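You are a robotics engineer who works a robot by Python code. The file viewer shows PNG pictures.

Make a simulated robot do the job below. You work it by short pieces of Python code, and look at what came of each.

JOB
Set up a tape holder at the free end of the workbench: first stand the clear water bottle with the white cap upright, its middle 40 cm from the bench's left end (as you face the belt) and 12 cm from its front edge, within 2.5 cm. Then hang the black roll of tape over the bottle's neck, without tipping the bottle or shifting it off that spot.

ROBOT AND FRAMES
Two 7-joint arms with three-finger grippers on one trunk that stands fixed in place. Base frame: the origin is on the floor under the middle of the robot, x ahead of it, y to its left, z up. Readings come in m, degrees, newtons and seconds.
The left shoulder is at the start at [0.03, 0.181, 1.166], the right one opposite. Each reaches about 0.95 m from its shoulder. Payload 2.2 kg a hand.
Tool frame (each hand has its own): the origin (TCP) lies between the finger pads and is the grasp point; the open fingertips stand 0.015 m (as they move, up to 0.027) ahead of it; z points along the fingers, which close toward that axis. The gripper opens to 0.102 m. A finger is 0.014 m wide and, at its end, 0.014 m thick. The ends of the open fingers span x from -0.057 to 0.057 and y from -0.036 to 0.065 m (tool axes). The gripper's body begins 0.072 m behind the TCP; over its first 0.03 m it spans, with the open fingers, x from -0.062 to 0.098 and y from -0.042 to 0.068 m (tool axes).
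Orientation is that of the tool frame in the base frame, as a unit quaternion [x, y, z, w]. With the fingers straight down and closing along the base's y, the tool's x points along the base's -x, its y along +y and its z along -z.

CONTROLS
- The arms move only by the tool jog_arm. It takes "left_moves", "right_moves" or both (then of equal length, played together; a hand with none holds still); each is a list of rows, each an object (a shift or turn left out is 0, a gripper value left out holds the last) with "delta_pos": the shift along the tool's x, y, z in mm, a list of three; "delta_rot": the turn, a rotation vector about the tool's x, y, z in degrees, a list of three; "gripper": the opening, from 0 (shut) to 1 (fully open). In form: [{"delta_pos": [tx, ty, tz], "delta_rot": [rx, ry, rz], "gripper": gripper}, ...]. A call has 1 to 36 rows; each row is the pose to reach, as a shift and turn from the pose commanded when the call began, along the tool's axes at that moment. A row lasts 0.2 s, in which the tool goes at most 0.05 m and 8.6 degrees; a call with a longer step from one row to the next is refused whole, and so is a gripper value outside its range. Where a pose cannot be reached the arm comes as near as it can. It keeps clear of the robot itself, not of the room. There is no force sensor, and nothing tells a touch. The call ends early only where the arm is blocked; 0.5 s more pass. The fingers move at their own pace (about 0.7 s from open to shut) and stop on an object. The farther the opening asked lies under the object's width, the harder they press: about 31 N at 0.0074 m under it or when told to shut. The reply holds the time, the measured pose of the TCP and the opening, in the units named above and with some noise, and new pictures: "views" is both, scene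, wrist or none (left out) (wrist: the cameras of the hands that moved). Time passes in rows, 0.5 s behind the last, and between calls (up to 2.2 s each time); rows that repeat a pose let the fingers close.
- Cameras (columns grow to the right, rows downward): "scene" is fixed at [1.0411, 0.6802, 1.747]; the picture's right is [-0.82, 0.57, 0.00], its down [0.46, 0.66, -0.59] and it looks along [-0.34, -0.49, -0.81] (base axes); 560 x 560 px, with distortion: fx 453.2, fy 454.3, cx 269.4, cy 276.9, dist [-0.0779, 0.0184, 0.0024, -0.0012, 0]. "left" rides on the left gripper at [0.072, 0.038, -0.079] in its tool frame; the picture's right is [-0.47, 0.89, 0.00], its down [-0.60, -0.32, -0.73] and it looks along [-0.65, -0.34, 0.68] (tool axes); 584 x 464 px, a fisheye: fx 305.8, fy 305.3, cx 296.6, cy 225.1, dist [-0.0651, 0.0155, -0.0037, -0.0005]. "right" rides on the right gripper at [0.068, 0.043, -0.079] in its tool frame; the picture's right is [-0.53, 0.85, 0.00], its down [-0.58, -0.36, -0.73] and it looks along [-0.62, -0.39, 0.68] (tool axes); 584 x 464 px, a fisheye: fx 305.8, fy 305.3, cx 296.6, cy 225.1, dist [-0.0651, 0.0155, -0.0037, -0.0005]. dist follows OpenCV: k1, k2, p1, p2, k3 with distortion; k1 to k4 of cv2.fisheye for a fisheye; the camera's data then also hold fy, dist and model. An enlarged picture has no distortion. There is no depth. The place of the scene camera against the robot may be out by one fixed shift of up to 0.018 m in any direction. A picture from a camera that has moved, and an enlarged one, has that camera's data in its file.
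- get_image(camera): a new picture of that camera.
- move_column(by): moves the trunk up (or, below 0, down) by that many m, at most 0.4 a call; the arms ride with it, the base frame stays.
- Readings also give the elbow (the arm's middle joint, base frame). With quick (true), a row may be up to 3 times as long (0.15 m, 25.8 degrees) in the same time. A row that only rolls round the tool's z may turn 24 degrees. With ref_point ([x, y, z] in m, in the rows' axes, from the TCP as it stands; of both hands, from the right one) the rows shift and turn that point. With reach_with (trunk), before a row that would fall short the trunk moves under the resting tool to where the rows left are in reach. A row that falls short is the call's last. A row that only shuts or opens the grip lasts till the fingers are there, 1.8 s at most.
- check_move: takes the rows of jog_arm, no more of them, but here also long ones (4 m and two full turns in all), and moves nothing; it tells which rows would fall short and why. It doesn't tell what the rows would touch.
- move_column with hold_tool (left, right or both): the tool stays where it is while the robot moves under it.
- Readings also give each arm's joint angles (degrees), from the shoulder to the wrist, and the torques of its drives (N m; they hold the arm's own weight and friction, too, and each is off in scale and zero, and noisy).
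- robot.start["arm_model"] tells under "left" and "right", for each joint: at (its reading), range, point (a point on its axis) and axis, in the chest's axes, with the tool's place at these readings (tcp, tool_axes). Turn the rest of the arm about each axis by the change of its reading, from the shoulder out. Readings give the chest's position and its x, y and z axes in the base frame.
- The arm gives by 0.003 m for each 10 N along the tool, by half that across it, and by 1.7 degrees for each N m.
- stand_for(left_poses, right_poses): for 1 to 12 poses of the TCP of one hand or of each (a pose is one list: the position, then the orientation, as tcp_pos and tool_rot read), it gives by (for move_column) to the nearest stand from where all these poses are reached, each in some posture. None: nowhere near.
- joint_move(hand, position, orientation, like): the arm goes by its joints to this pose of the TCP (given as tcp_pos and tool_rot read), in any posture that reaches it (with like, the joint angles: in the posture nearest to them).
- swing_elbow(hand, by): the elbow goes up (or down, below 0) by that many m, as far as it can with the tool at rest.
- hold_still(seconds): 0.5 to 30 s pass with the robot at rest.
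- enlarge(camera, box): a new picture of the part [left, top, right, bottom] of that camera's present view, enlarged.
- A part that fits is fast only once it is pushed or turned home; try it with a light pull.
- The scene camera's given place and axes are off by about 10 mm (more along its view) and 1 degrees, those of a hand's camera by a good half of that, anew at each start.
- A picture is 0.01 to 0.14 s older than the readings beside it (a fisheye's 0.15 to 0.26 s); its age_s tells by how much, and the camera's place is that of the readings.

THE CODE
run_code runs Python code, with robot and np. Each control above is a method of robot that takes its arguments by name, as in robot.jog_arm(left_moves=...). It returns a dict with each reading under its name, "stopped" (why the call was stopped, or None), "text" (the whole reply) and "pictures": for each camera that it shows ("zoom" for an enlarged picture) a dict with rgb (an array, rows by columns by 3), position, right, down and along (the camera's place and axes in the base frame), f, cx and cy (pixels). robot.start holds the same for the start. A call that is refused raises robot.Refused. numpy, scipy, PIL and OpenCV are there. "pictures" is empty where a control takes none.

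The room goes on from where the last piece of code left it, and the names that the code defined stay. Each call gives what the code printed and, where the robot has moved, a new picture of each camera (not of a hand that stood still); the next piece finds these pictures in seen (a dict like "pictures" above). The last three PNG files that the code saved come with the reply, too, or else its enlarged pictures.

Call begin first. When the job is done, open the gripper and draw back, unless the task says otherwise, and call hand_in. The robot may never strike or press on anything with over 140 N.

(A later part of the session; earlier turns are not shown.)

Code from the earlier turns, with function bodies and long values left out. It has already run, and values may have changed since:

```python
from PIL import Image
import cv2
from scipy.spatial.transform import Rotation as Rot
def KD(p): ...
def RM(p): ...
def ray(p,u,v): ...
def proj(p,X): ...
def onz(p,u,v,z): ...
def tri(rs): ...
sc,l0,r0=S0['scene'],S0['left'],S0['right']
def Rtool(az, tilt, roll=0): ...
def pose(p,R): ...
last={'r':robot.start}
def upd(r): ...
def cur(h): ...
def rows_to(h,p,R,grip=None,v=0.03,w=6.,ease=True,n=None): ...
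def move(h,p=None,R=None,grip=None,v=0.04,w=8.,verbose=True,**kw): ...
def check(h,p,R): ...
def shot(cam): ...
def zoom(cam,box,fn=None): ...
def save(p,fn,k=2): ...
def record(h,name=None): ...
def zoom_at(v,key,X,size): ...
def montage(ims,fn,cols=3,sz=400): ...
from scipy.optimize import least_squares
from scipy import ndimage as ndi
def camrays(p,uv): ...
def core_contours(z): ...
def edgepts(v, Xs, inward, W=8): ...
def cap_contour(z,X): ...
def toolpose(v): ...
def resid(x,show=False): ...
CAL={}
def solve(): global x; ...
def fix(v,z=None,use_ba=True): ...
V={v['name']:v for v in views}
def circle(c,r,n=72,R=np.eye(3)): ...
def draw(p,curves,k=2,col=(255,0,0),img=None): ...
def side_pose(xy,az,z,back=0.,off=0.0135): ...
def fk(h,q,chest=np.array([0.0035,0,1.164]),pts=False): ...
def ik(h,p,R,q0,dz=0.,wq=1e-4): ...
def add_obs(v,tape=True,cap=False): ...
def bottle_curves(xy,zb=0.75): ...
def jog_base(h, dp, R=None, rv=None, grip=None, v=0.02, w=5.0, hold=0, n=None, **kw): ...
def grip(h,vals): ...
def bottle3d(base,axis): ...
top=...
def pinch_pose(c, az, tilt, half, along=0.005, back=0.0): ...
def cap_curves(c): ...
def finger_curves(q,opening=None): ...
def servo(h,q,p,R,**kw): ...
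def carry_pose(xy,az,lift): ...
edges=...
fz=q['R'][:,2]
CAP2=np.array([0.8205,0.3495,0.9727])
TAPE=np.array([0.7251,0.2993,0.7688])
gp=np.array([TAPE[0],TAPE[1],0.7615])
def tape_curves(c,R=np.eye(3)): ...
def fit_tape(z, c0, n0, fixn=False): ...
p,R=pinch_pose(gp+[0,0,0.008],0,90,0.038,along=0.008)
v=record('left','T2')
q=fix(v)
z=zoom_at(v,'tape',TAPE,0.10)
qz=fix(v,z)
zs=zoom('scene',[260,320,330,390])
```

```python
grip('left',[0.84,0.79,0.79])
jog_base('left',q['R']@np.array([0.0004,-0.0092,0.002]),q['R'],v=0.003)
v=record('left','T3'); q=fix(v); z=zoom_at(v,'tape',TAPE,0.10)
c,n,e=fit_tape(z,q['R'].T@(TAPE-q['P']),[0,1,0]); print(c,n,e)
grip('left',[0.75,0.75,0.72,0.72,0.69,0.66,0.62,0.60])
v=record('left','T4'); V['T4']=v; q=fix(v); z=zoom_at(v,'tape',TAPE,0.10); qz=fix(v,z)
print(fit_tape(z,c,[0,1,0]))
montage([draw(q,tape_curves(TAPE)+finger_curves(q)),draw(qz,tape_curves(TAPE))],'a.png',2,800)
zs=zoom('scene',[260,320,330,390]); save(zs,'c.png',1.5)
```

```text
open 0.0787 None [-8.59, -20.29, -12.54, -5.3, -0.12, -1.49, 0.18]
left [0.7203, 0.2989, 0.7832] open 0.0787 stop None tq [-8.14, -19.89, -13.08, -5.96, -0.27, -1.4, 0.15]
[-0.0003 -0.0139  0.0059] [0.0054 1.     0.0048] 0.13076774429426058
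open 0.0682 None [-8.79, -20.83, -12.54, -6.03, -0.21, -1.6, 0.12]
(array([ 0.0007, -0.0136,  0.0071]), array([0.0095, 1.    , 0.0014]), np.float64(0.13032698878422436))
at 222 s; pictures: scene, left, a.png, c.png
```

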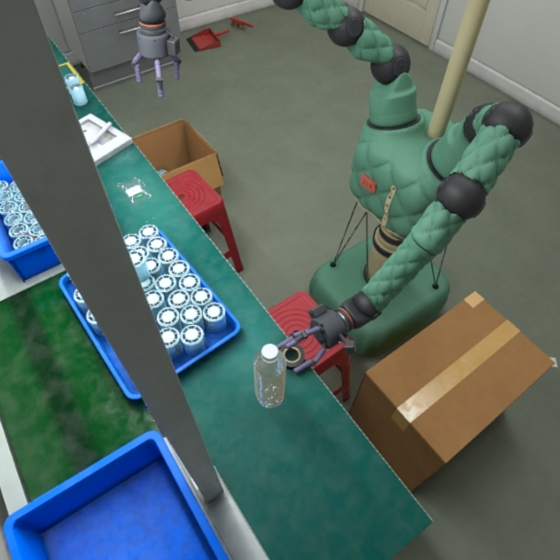

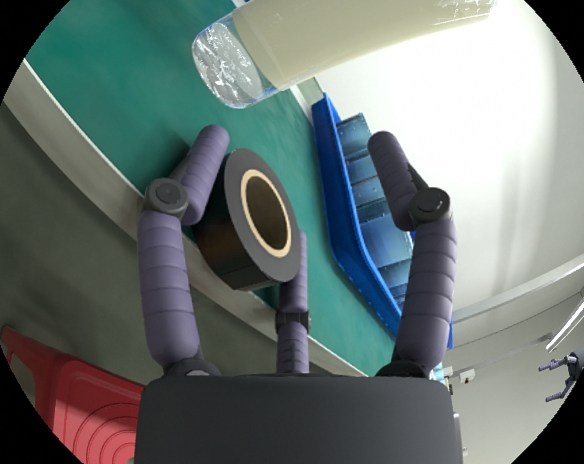

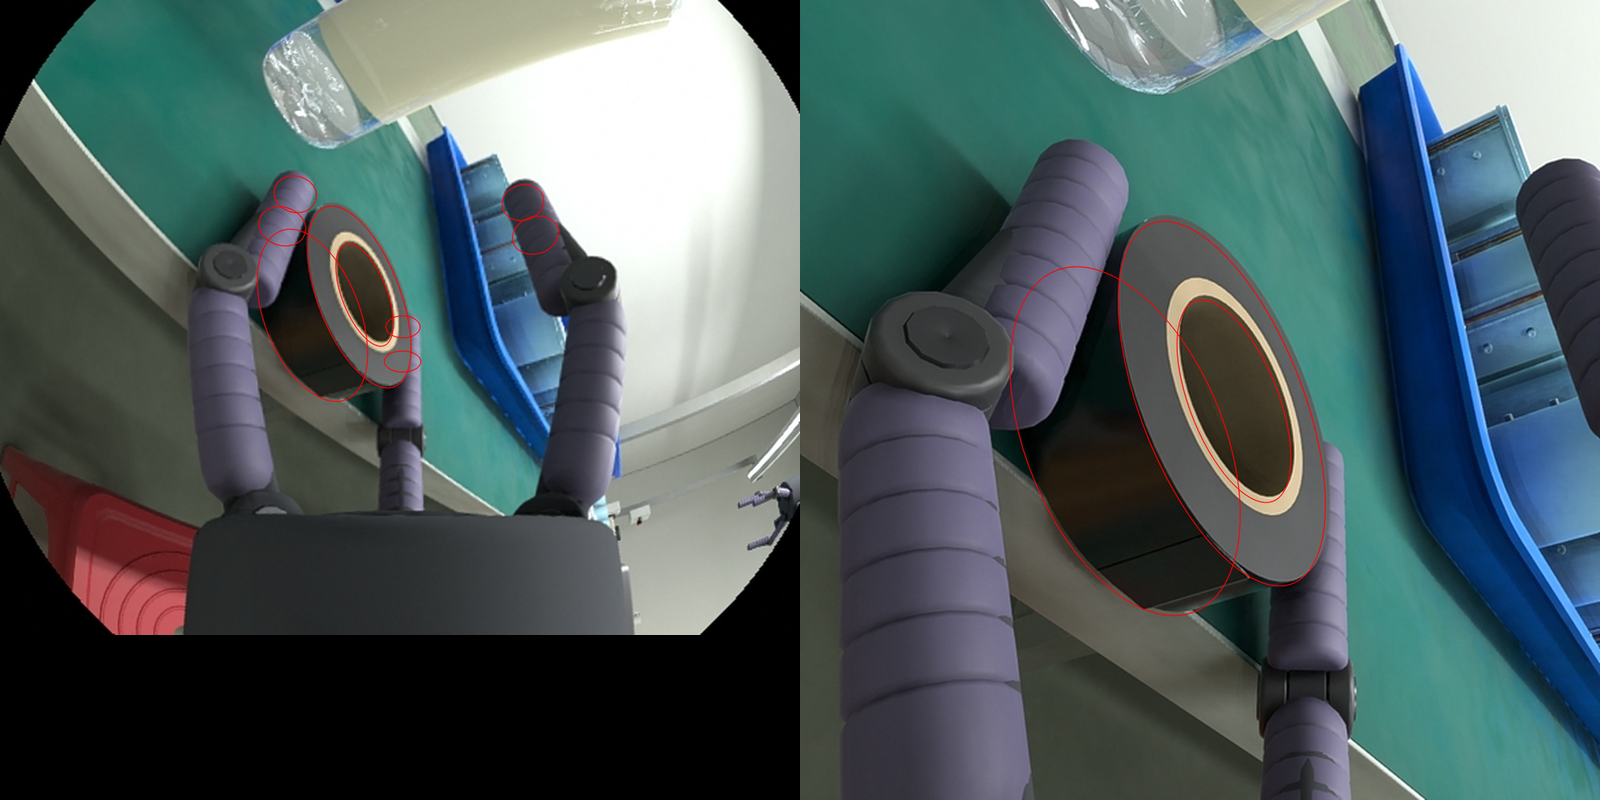

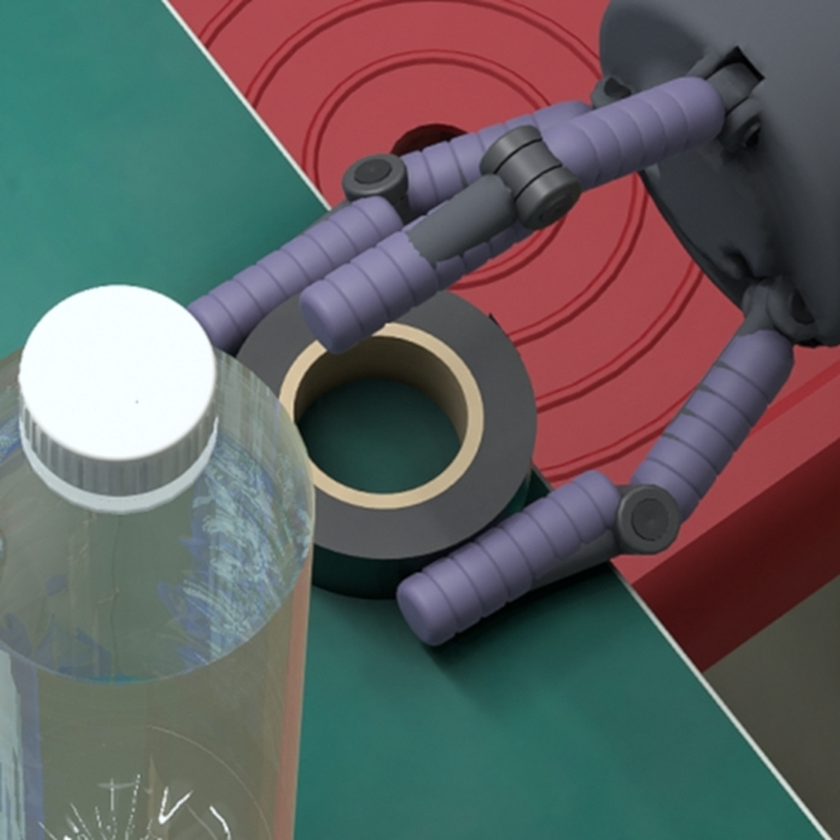

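```python
jog_base('left',[0,0,0.015],q['R'],v=0.005)
tbox=[175,120,345,290]
v=record('left','T5'); q=fix(v); z=zoom('left',tbox)
c,n,e=fit_tape(z,c,[0,1,0]); print(c,n,e,v['open'])
if abs(c[1]+0.0136)<0.002 and n[1]>0.995:
    jog_base('left',[0,0,0.215],q['R'],v=0.02)
    v=record('left','T6'); V['T6']=v; q=fix(v); z=zoom('left',tbox)
    c,n,e=fit_tape(z,c,[0,1,0]); print(c,n,e,v['open'],'world',q['P']+q['R']@c,q['R']@n)
save(z,'a.png',1.3)
```

```text
left [0.7196, 0.2987, 0.7977] open 0.0682 stop None tq [-8.47, -20.6, -12.0, -5.78, -0.14, -1.49, 0.16]
[ 0.0007 -0.0136  0.0071] [0.0093 1.     0.0011] 0.12262804883371756 0.0682
left [0.7213, 0.2999, 1.0124] open 0.0682 stop None tq [-7.02, -17.83, -15.79, -8.26, -0.27, -1.47, 0.22]
[ 0.0007 -0.0136  0.0071] [0.0091 1.     0.001 ] 0.12807982903736104 0.0682 world [0.7281 0.3001 0.9988] [-0.0049  0.0093  0.9999]
at 234 s; pictures: scene, left, a.png
```

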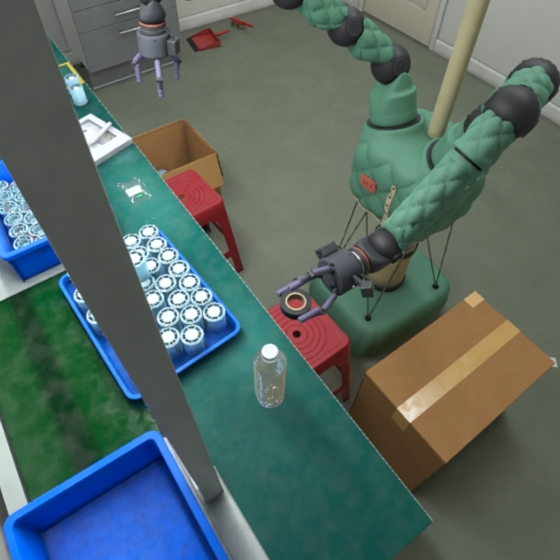

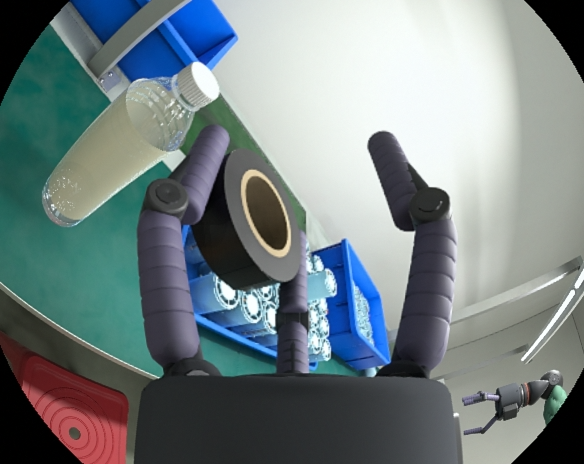

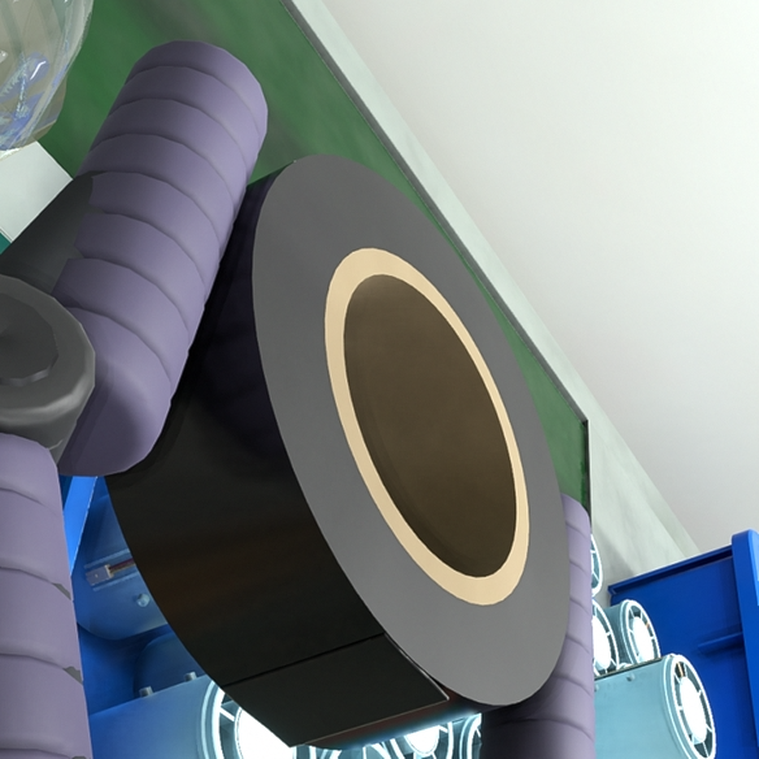

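```python
TC,TN=c.copy(),n.copy()
CAP2=np.array([0.820,0.3485,0.9727])
def camat(h,p,R):
    t,Rc=CAL[h]; M=R@Rc; d=dict(r0); d['position']=np.array(p)+R@t; d['right'],d['down'],d['along']=M.T; return d
pr=np.array([0.70,0.04,1.0])
best=[]
for tilt in(20,30,40,50):
    for az in(10,20,30,40):
        for roll in range(-170,171,10):
            R=Rtool(az,tilt,roll); cam=camat('right',pr,R); u=proj(cam,CAP2)[0]
            best.append((np.hypot(u[0]-300,u[1]-170),az,tilt,roll,np.round(u),cam['position']))
best.sort(key=lambda a:a[0])
for b in best[:8]: print(b)
print(last['r']['right_joint angles'],cur('right')[0])
for b in best[:3]:
    print(check('right',pr+[0,0,0.05],Rtool(*b[1:4])))
```

```text
(np.float64(39.33984546243093), 40, 50, -70, array([313., 207.]), array([ 0.6553, -0.0651,  1.0035]))
(np.float64(39.988596693587695), 40, 50, -80, array([286., 207.]), array([ 0.6667, -0.0688,  1.0111]))
(np.float64(52.42614530344046), 40, 50, -60, array([341., 203.]), array([ 0.6438, -0.0595,  0.9973]))
(np.float64(53.894267104949854), 40, 50, -90, array([259., 205.]), array([ 0.6776, -0.0703,  1.0199]))
(np.float64(61.741700226327325), 30, 50, -90, array([288., 231.]), array([ 0.6588, -0.0648,  1.0199]))
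(np.float64(62.57365604658511), 30, 50, -80, array([319., 230.]), array([ 0.6483, -0.0613,  1.0111]))
(np.float64(67.77493528586774), 40, 40, -70, array([297., 238.]), array([ 0.6569, -0.0637,  1.0211]))
(np.float64(71.44602003836803), 30, 50, -100, array([258., 228.]), array([ 0.669 , -0.0659,  1.0298]))
[12.2, 44.9, -6.5, 45.4, -18.6, 86.5, -113.7] [ 0.6581 -0.4198  1.1007]
every row is in reach
every row is in reach
every row is in reach
at 237 s; pictures: scene
```

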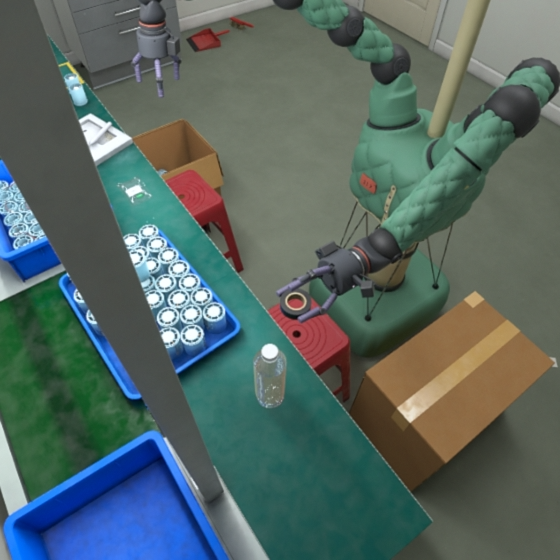

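```python
move('right',[0.68,-0.12,1.10],Rtool(25,35,-80))
move('right',[0.70,0.05,1.0],Rtool(40,52,-75))
vr=record('right','O0'); V['O0']=vr; qr=fix(vr); u=proj(qr,CAP2+[0,0,0.005])[0]; print(u)
rbox=[u[0]-45,u[1]-45,u[0]+45,u[1]+45]; zr=zoom('right',rbox); qzr=fix(vr,zr)
sbox=[235,315,305,385]; zs0=zoom('scene',sbox)
v=record('left','T7'); q=fix(v); zl=zoom_at(v,'cap',CAP2,0.08); qzl=fix(v,zl)
montage([draw(qzr,cap_curves(CAP2)),draw(qzl,cap_curves(CAP2)),draw(zs0,cap_curves(CAP2))],'a.png',3,600)
```

```text
right at [ 0.6815 -0.1175  1.1007] err mm [1.5 2.5 0.7] rot [ 0.1  0.4 -0.3] open 0.0995 stop None
right at [0.7006 0.0495 0.9983] err mm [ 0.6 -0.5 -1.7] rot [ 0.1 -0.5  0.2] open 0.0995 stop None
[299.7767 202.7053]
at 249 s; pictures: scene, right, a.png
```

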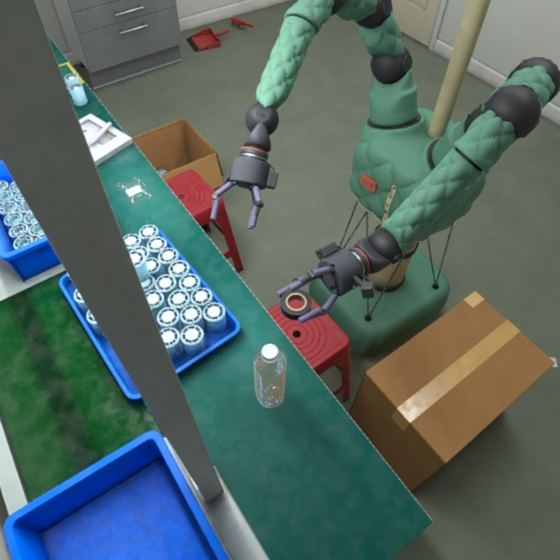

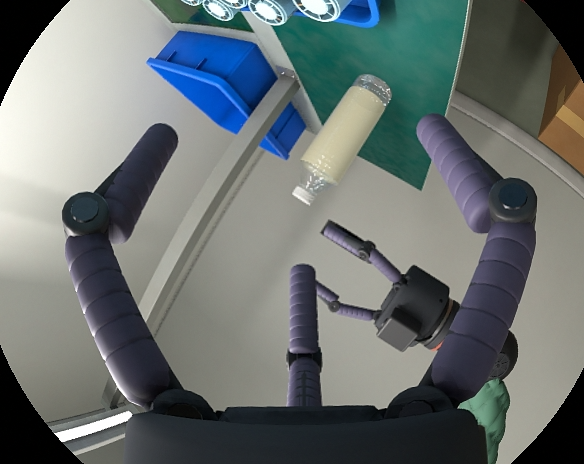

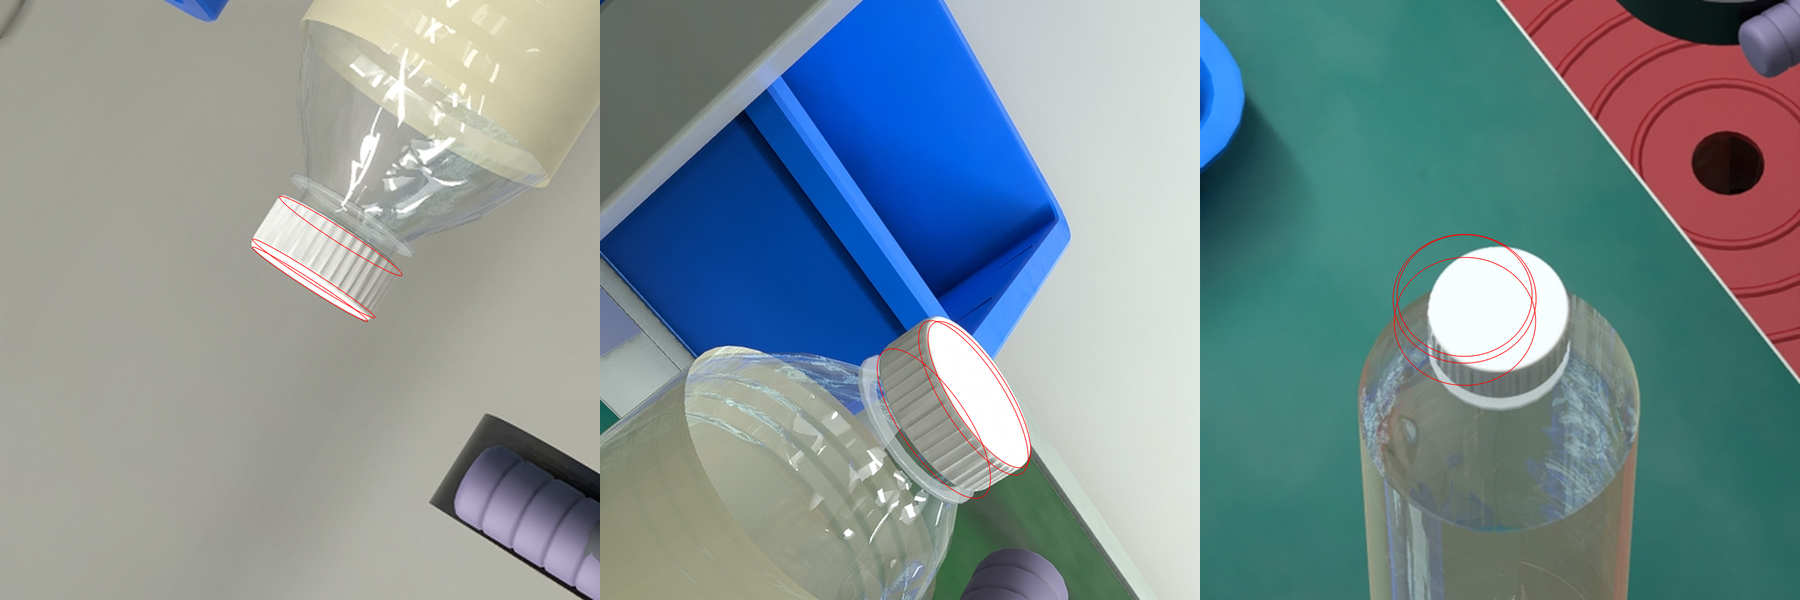

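```python
def fit_circle_z(p,pts_list,zc):
    # centre of level circles (pts,r) on the plane z=zc
    Xs=[]
    for pts,r in pts_list:
        d=camrays(p,pts)@RM(p).T; Xs.append((p['position']+d*((zc-p['position'][2])/d[:,2])[:,None])[:,:2])
    def fr(y): return np.concatenate([np.linalg.norm(X-y[:2],axis=1)-y[2+i] for i,X in enumerate(Xs)])*1e4
    s=least_squares(fr,np.r_[Xs[0].mean(0),[r for _,r in pts_list]],loss='soft_l1',x_scale=1e-3); return s.x
cc_=cap_contour(zs0,CAP2); y=fit_circle_z(zs0,[(cc_,0.015)],CAP2[2]); print(y)
SOFF=np.r_[CAP2[:2]-y[:2],0]; print('scene shift',SOFF)
def sfix(z): return dict(z,position=z['position']+SOFF)
def tape_target(q,top):
    nw=q['R']@TN; Rl=Rot.align_vectors([[0,0,1]],[nw])[0].as_matrix()@q['R']
    return np.array(top)-Rl@TC,Rl
p,R=tape_target(q,[0.76,0.32,1.012]); servo('left',q,p,R,v=0.012)
v=record('left'); q=fix(v)
p,R=tape_target(q,CAP2+[0,0,0.019+0.018]); servo('left',q,p,R,v=0.012)
v=record('left'); q=fix(v)
p,R=tape_target(q,CAP2+[0,0,0.019+0.010]); servo('left',q,p,R,v=0.004)
def look(fn='a.png'):
    global q,v,zr,zs,qzr,zl,top,vr
    v=record('left'); q=fix(v); zl=zoom('left',[150,110,350,310]); c,n,e=fit_tape(zl,TC,[0,1,0])
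    top=q['P']+q['R']@c; nw=q['R']@n
    vr=record('right'); zr=zoom('right',rbox); qzr=fix(vr,zr); zs=sfix(zoom('scene',sbox))
    try:
        co,ci=core_contours(zs); y=fit_circle_z(zs,[(co,0.02),(ci,0.0175)],top[2])
    except Exception as ex: y=np.full(4,np.nan)
    print('in grip',c,n,round(e,2),'| top',top,'n',nw,'| off by hand mm',np.round((top-CAP2)*1000,1),'| off by scene mm',np.round((y[:2]-CAP2[:2])*1000,1),y[2:],'tq',last['r']['left_joint torques'])
    ideal=np.r_[CAP2[:2],top[2]]
    cur_=cap_curves(CAP2)+tape_curves(ideal)
    montage([draw(qzr,cur_),draw(fix(v,zl),cur_+bottle_curves(CAP2[:2])[:5]),draw(zs,cur_)],fn,3,660)
look()
```

```text
Traceback (most recent call last):
  File "code39", line 9, in <module>
    cc_=cap_contour(zs0,CAP2); y=fit_circle_z(zs0,[(cc_,0.015)],CAP2[2]); print(y)
  File "code12", line 8, in cap_contour
    c=max(cs,key=cv2.contourArea); return c[:,0].astype(float)
ValueError: max() iterable argument is empty
at 249 s; pictures: none, as the robot has not moved
```

```python
print(zs0['rgb'][285,278],zs0['rgb'][355,278])
def white_contour(z,th=235):
    a=ndi.gaussian_filter(z['rgb'].astype(float),(0.7,0.7,0)); m=(a.min(2)>th).astype(np.uint8); m=cv2.morphologyEx(m,cv2.MORPH_OPEN,np.ones((9,9),np.uint8))
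    cs,_=cv2.findContours(m,cv2.RETR_EXTERNAL,cv2.CHAIN_APPROX_NONE); return max(cs,key=cv2.contourArea)[:,0].astype(float)
cc_=white_contour(zs0); y=fit_circle_z(zs0,[(cc_,0.015)],CAP2[2]); print(y)
SOFF=np.r_[CAP2[:2]-y[:2],0]; print('scene shift',SOFF)
def sfix(z): return dict(z,position=z['position']+SOFF)
Image.fromarray(draw(sfix(zs0),cap_curves(CAP2),k=1.5)).save('b.png')
def tape_target(q,top):
    nw=q['R']@TN; Rl=Rot.align_vectors([[0,0,1]],[nw])[0].as_matrix()@q['R']
    return np.array(top)-Rl@TC,Rl
def look(fn='a.png'):
    global q,v,zr,zs,qzr,zl,top,vr
    v=record('left'); q=fix(v); zl=zoom('left',[150,110,350,310]); c,n,e=fit_tape(zl,TC,[0,1,0])
    top=q['P']+q['R']@c; nw=q['R']@n
    vr=record('right'); zr=zoom('right',rbox); qzr=fix(vr,zr); zs=sfix(zoom('scene',sbox))
    try:
        co,ci=core_contours(zs); y=fit_circle_z(zs,[(co,0.02),(ci,0.0175)],top[2])
    except Exception as ex: y=np.full(4,np.nan)
    print('in grip',c,n,round(e,2),'| top',top,'n',nw,'| off by hand mm',np.round((top-CAP2)*1000,1),'| off by scene mm',np.round((y[:2]-CAP2[:2])*1000,1),y[2:],'tq',last['r']['left_joint torques'])
    ideal=np.r_[CAP2[:2],top[2]]
    cur_=cap_curves(CAP2)+tape_curves(ideal)
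    montage([draw(qzr,cur_),draw(fix(v,zl),cur_+bottle_curves(CAP2[:2])[:5]),draw(zs,cur_)],fn,3,660)
p,R=tape_target(q,[0.76,0.32,1.012]); servo('left',q,p,R,v=0.012)
v=record('left'); q=fix(v)
p,R=tape_target(q,CAP2+[0,0,0.019+0.018]); servo('left',q,p,R,v=0.012)
v=record('left'); q=fix(v)
p,R=tape_target(q,CAP2+[0,0,0.019+0.010]); servo('left',q,p,R,v=0.004)
look()
```

```text
[247 253 254] [102 111 110]
[0.8157 0.3555 0.0149]
scene shift [ 0.0043 -0.007   0.    ]
left [0.754, 0.3175, 1.0249] open 0.0682 stop None tq [-8.25, -19.23, -15.89, -8.03, -0.06, -1.65, 0.11]
left [0.8141, 0.3482, 1.0241] open 0.0682 stop None tq [-8.97, -21.25, -17.52, -9.97, 0.11, -1.53, 0.14]
left [0.8122, 0.3473, 1.0171] open 0.0682 stop None tq [-8.59, -21.26, -16.56, -9.78, 0.05, -1.63, 0.2]
in grip [ 0.0006 -0.0136  0.0072] [0.0092 1.     0.0009] 0.11 | top [0.8194 0.3488 1.0029] n [-0.0008  0.0009  1.    ] | off by hand mm [-0.6  0.3 30.2] | off by scene mm [-3.1 -0.9] [0.0204 0.0176] tq [-8.96, -21.93, -16.65, -9.11, -0.01, -1.61, 0.16]
at 265 s; pictures: scene, left, b.png, a.png
```

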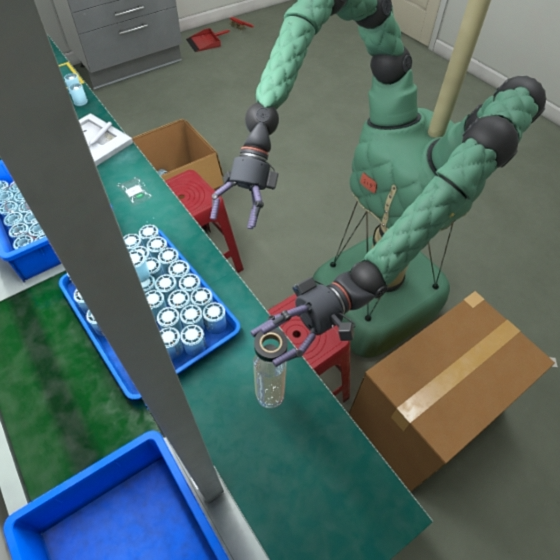

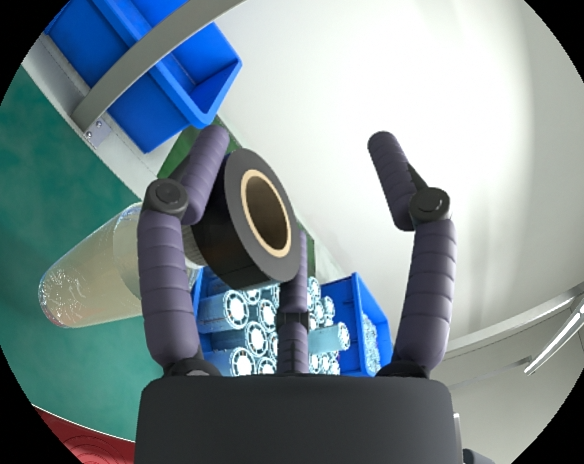

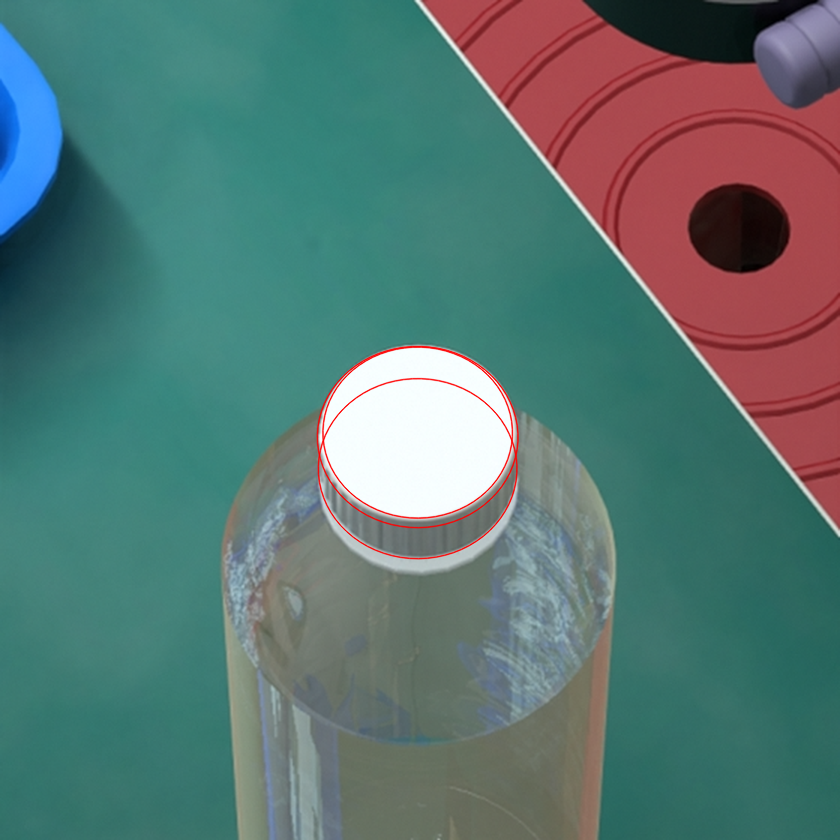

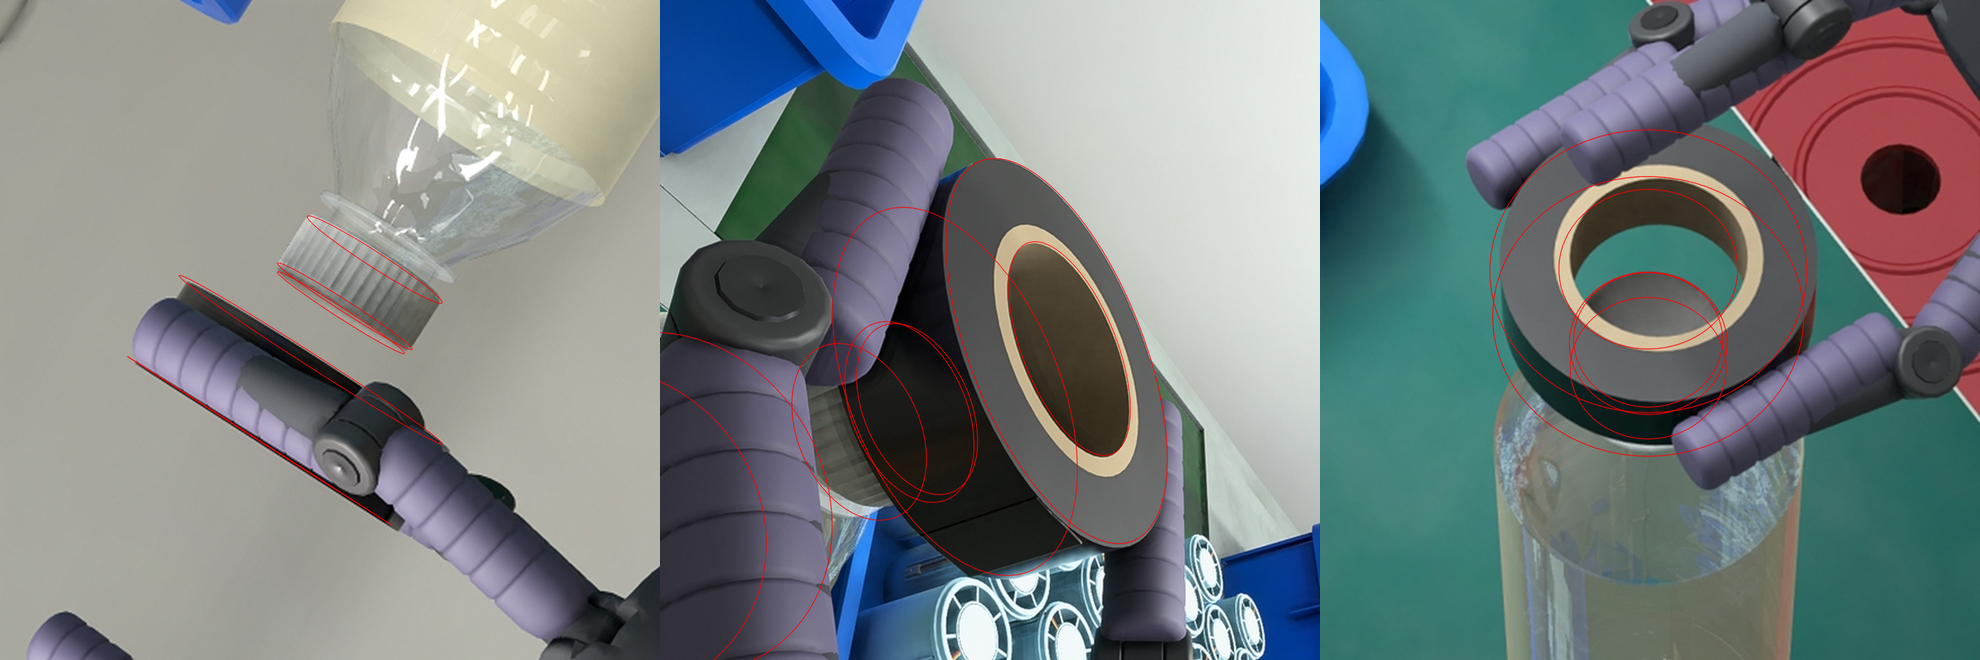

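```python
jog_base('left',[0.0028,0.0005,-0.007],q['R'],v=0.003,hold=1)
look()
Image.fromarray(draw(qzr,cap_curves(CAP2)+tape_curves(np.r_[CAP2[:2],top[2]]))).save('b.png')
```

```text
left [0.8164, 0.3485, 1.011] open 0.0682 stop None tq [-9.1, -21.71, -16.89, -9.29, -0.05, -1.55, 0.17]
in grip [ 0.0007 -0.0136  0.0071] [0.0092 1.     0.0011] 0.11 | top [0.8225 0.3493 0.9964] n [-0.0006  0.0024  1.    ] | off by hand mm [ 2.5  0.8 23.7] | off by scene mm [ 0.4 -0.1] [0.0204 0.0175] tq [-9.38, -22.02, -16.2, -9.44, 0.0, -1.6, 0.18]
at 272 s; pictures: scene, left, a.png, b.png
```

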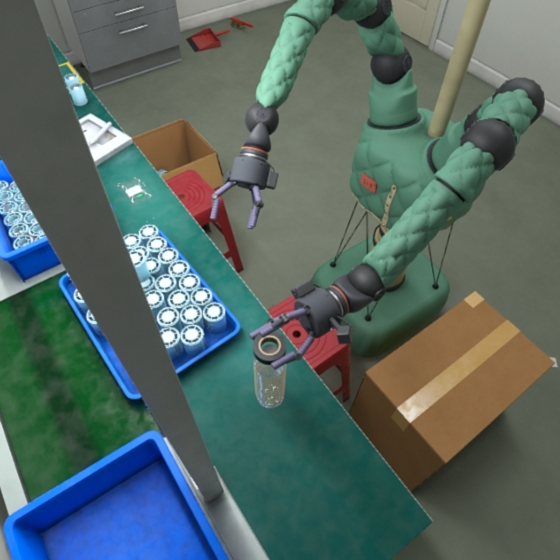

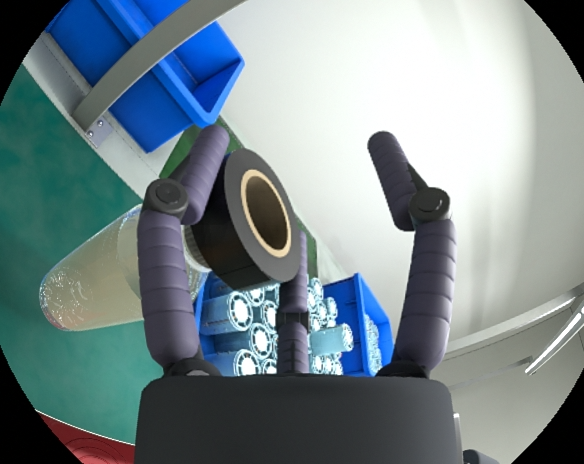

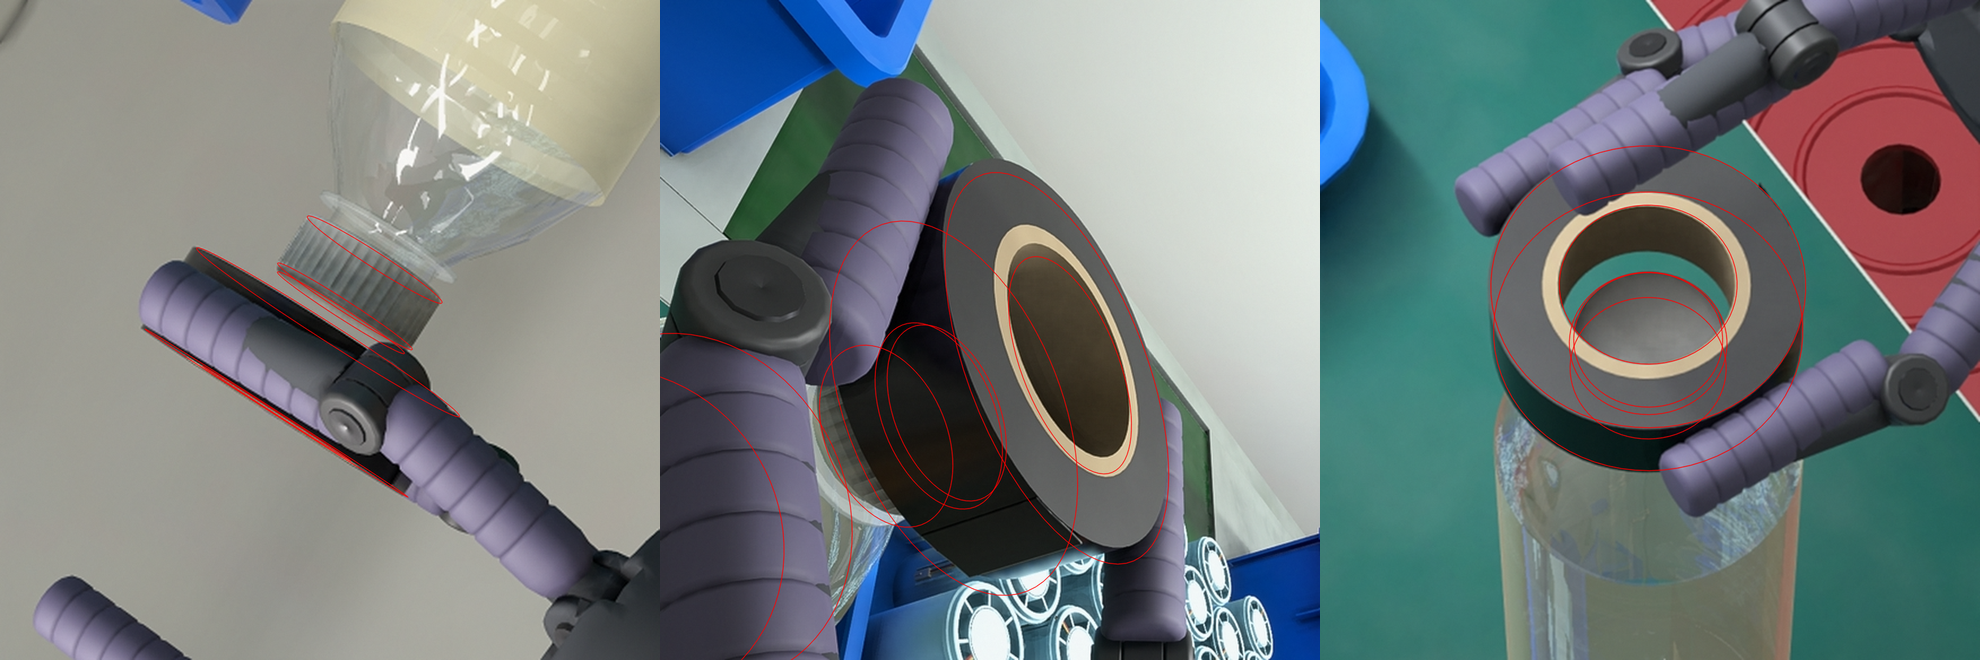

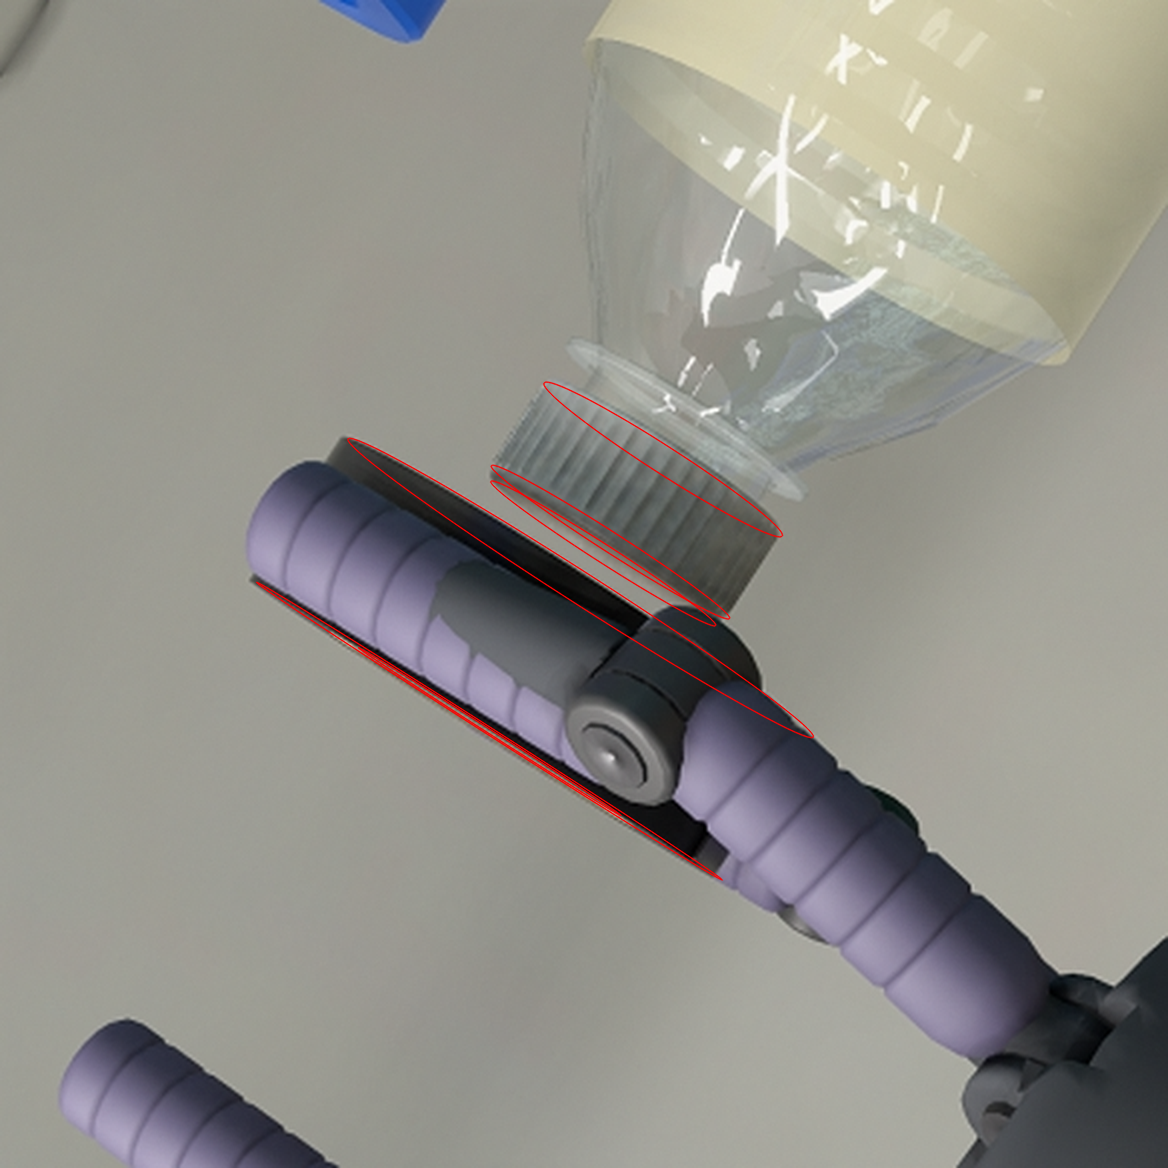

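```python
r=upd(robot.hold_still(seconds=0.5)); print(r['left_tcp_pos'],r['left_opening'],r['left_joint torques'])
if abs(r['left_tcp_pos'][2]-1.011)<0.004:
    jog_base('left',[-0.0002,0,-0.008],q['R'],v=0.002,hold=1)
look()
Image.fromarray(draw(qzr,cap_curves(CAP2)+tape_curves(np.r_[CAP2[:2],top[2]]))).save('b.png')
```

```text
[0.8165, 0.3485, 1.0109] 0.0682 [-9.21, -22.61, -16.8, -8.83, 0.02, -1.53, 0.25]
left [0.8167, 0.3488, 1.0016] open 0.0682 stop None tq [-9.88, -22.26, -15.97, -9.39, 0.07, -1.64, 0.13]
in grip [ 0.0007 -0.0136  0.0071] [0.0088 1.     0.0014] 0.11 | top [0.8224 0.3484 0.9868] n [-0.0004  0.0017  1.    ] | off by hand mm [ 2.4 -0.1 14.1] | off by scene mm [-0.1 -0.9] [0.0204 0.0176] tq [-8.79, -21.89, -17.0, -8.56, -0.07, -1.49, 0.19]
at 282 s; pictures: scene, left, a.png, b.png
```

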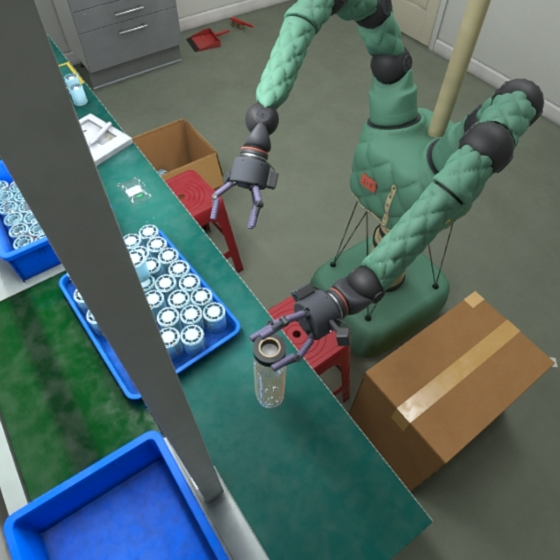

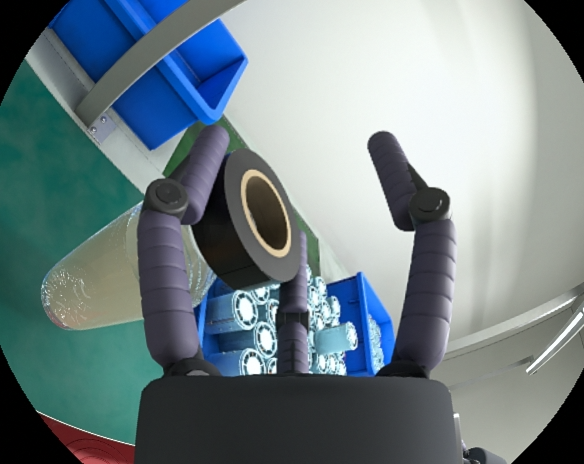

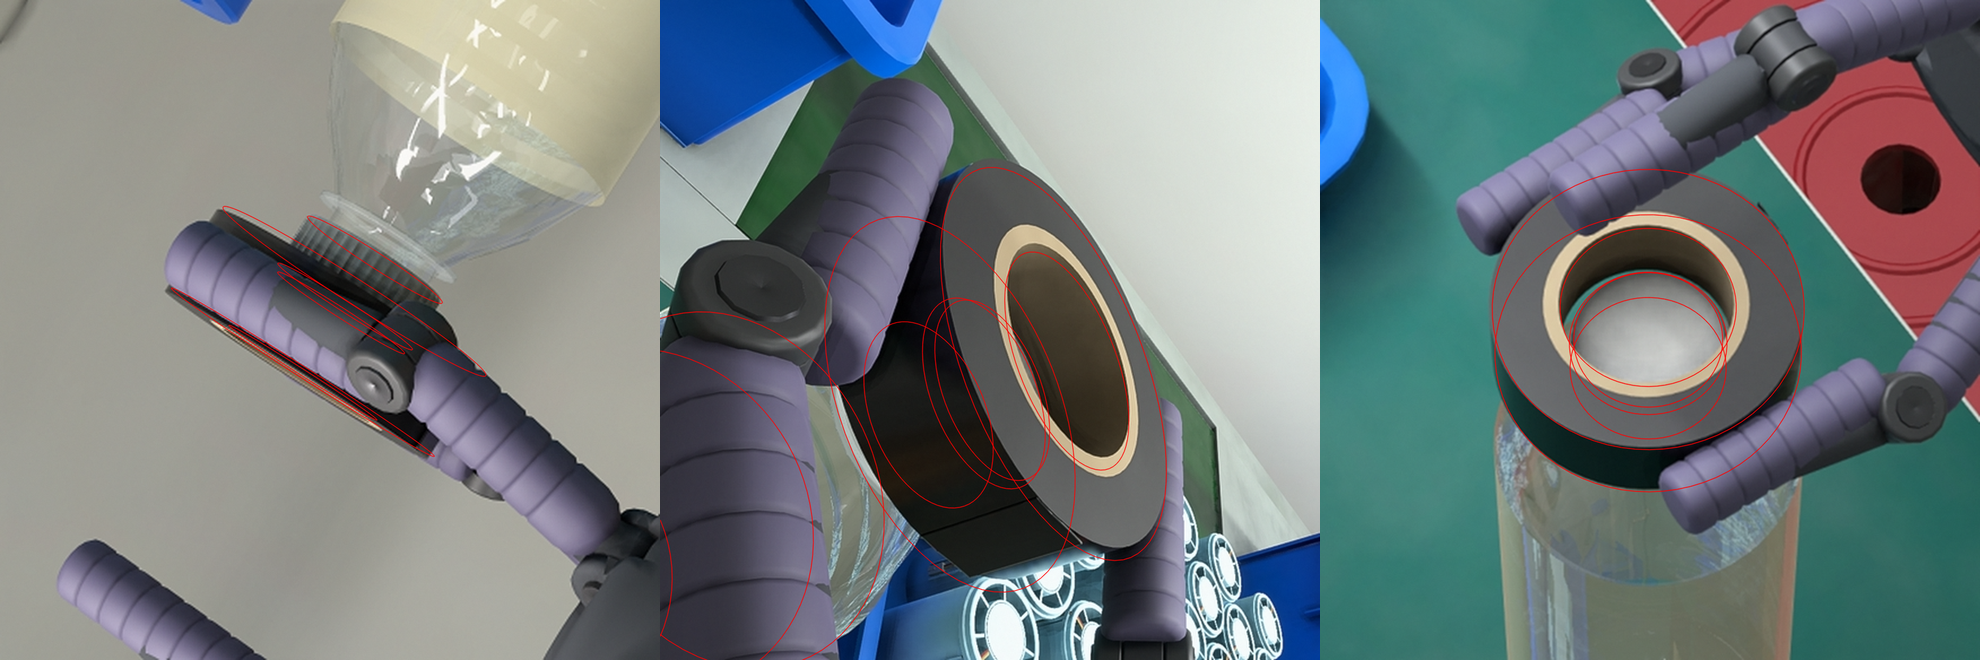

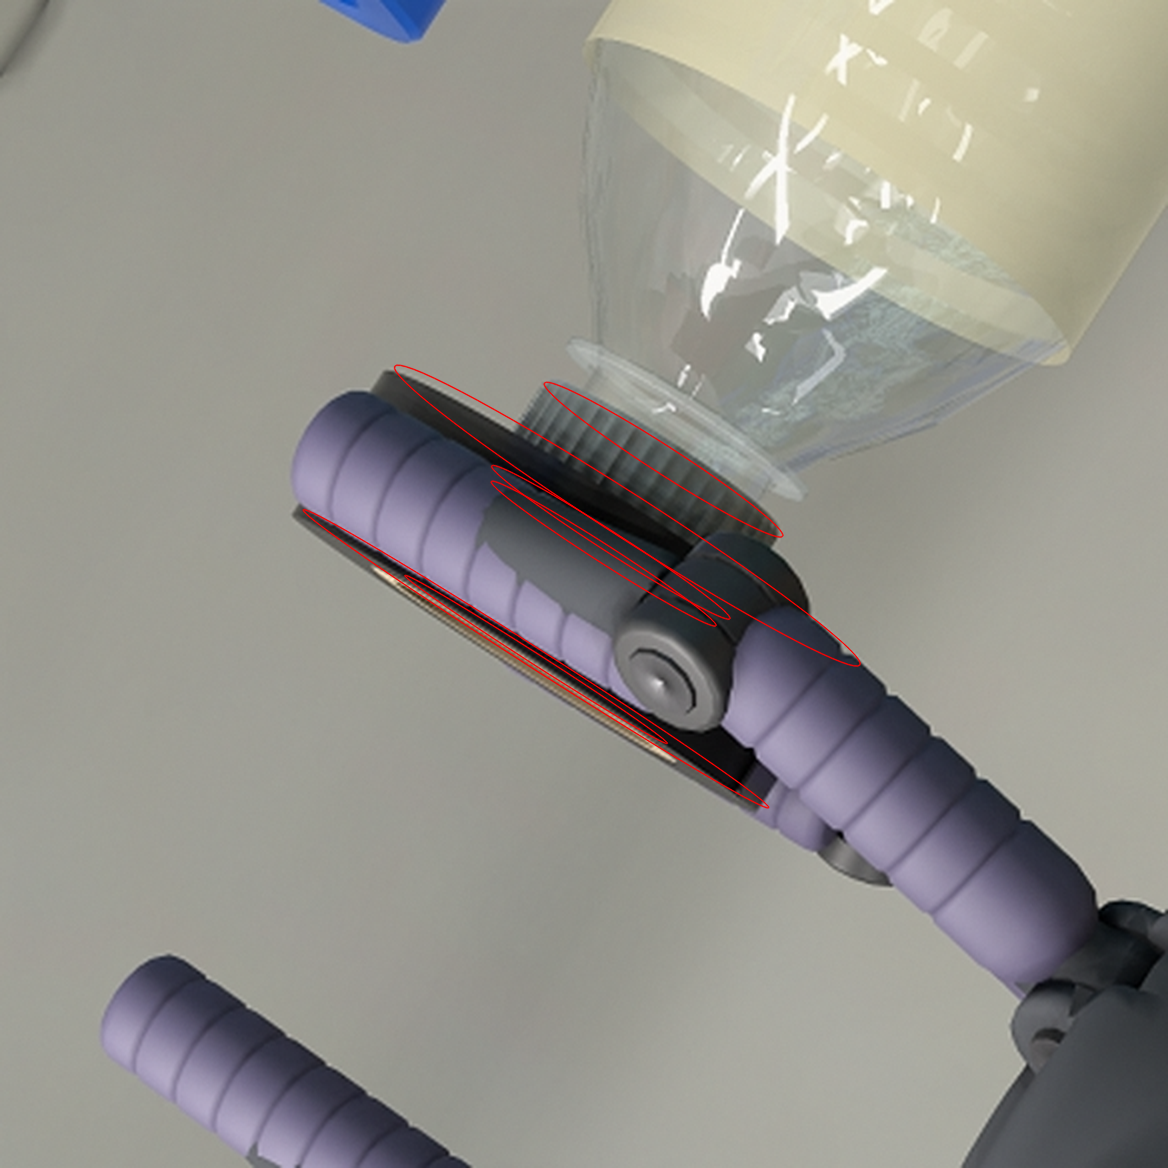

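```python
jog_base('left',[-0.0004,0.0002,-0.009],q['R'],v=0.002,hold=1)
look()
```

```text
left [0.8156, 0.3479, 0.9939] open 0.0682 stop None tq [-9.25, -22.49, -16.3, -9.13, -0.04, -1.6, 0.09]
in grip [ 0.0006 -0.0136  0.0072] [0.0087 1.     0.0015] 0.11 | top [0.8222 0.349  0.9799] n [-0.0002  0.0007  1.    ] | off by hand mm [2.2 0.5 7.2] | off by scene mm [ 0.2 -0.3] [0.0204 0.0175] tq [-9.51, -22.14, -16.81, -9.27, 0.08, -1.54, 0.16]
at 290 s; pictures: scene, left, a.png
```

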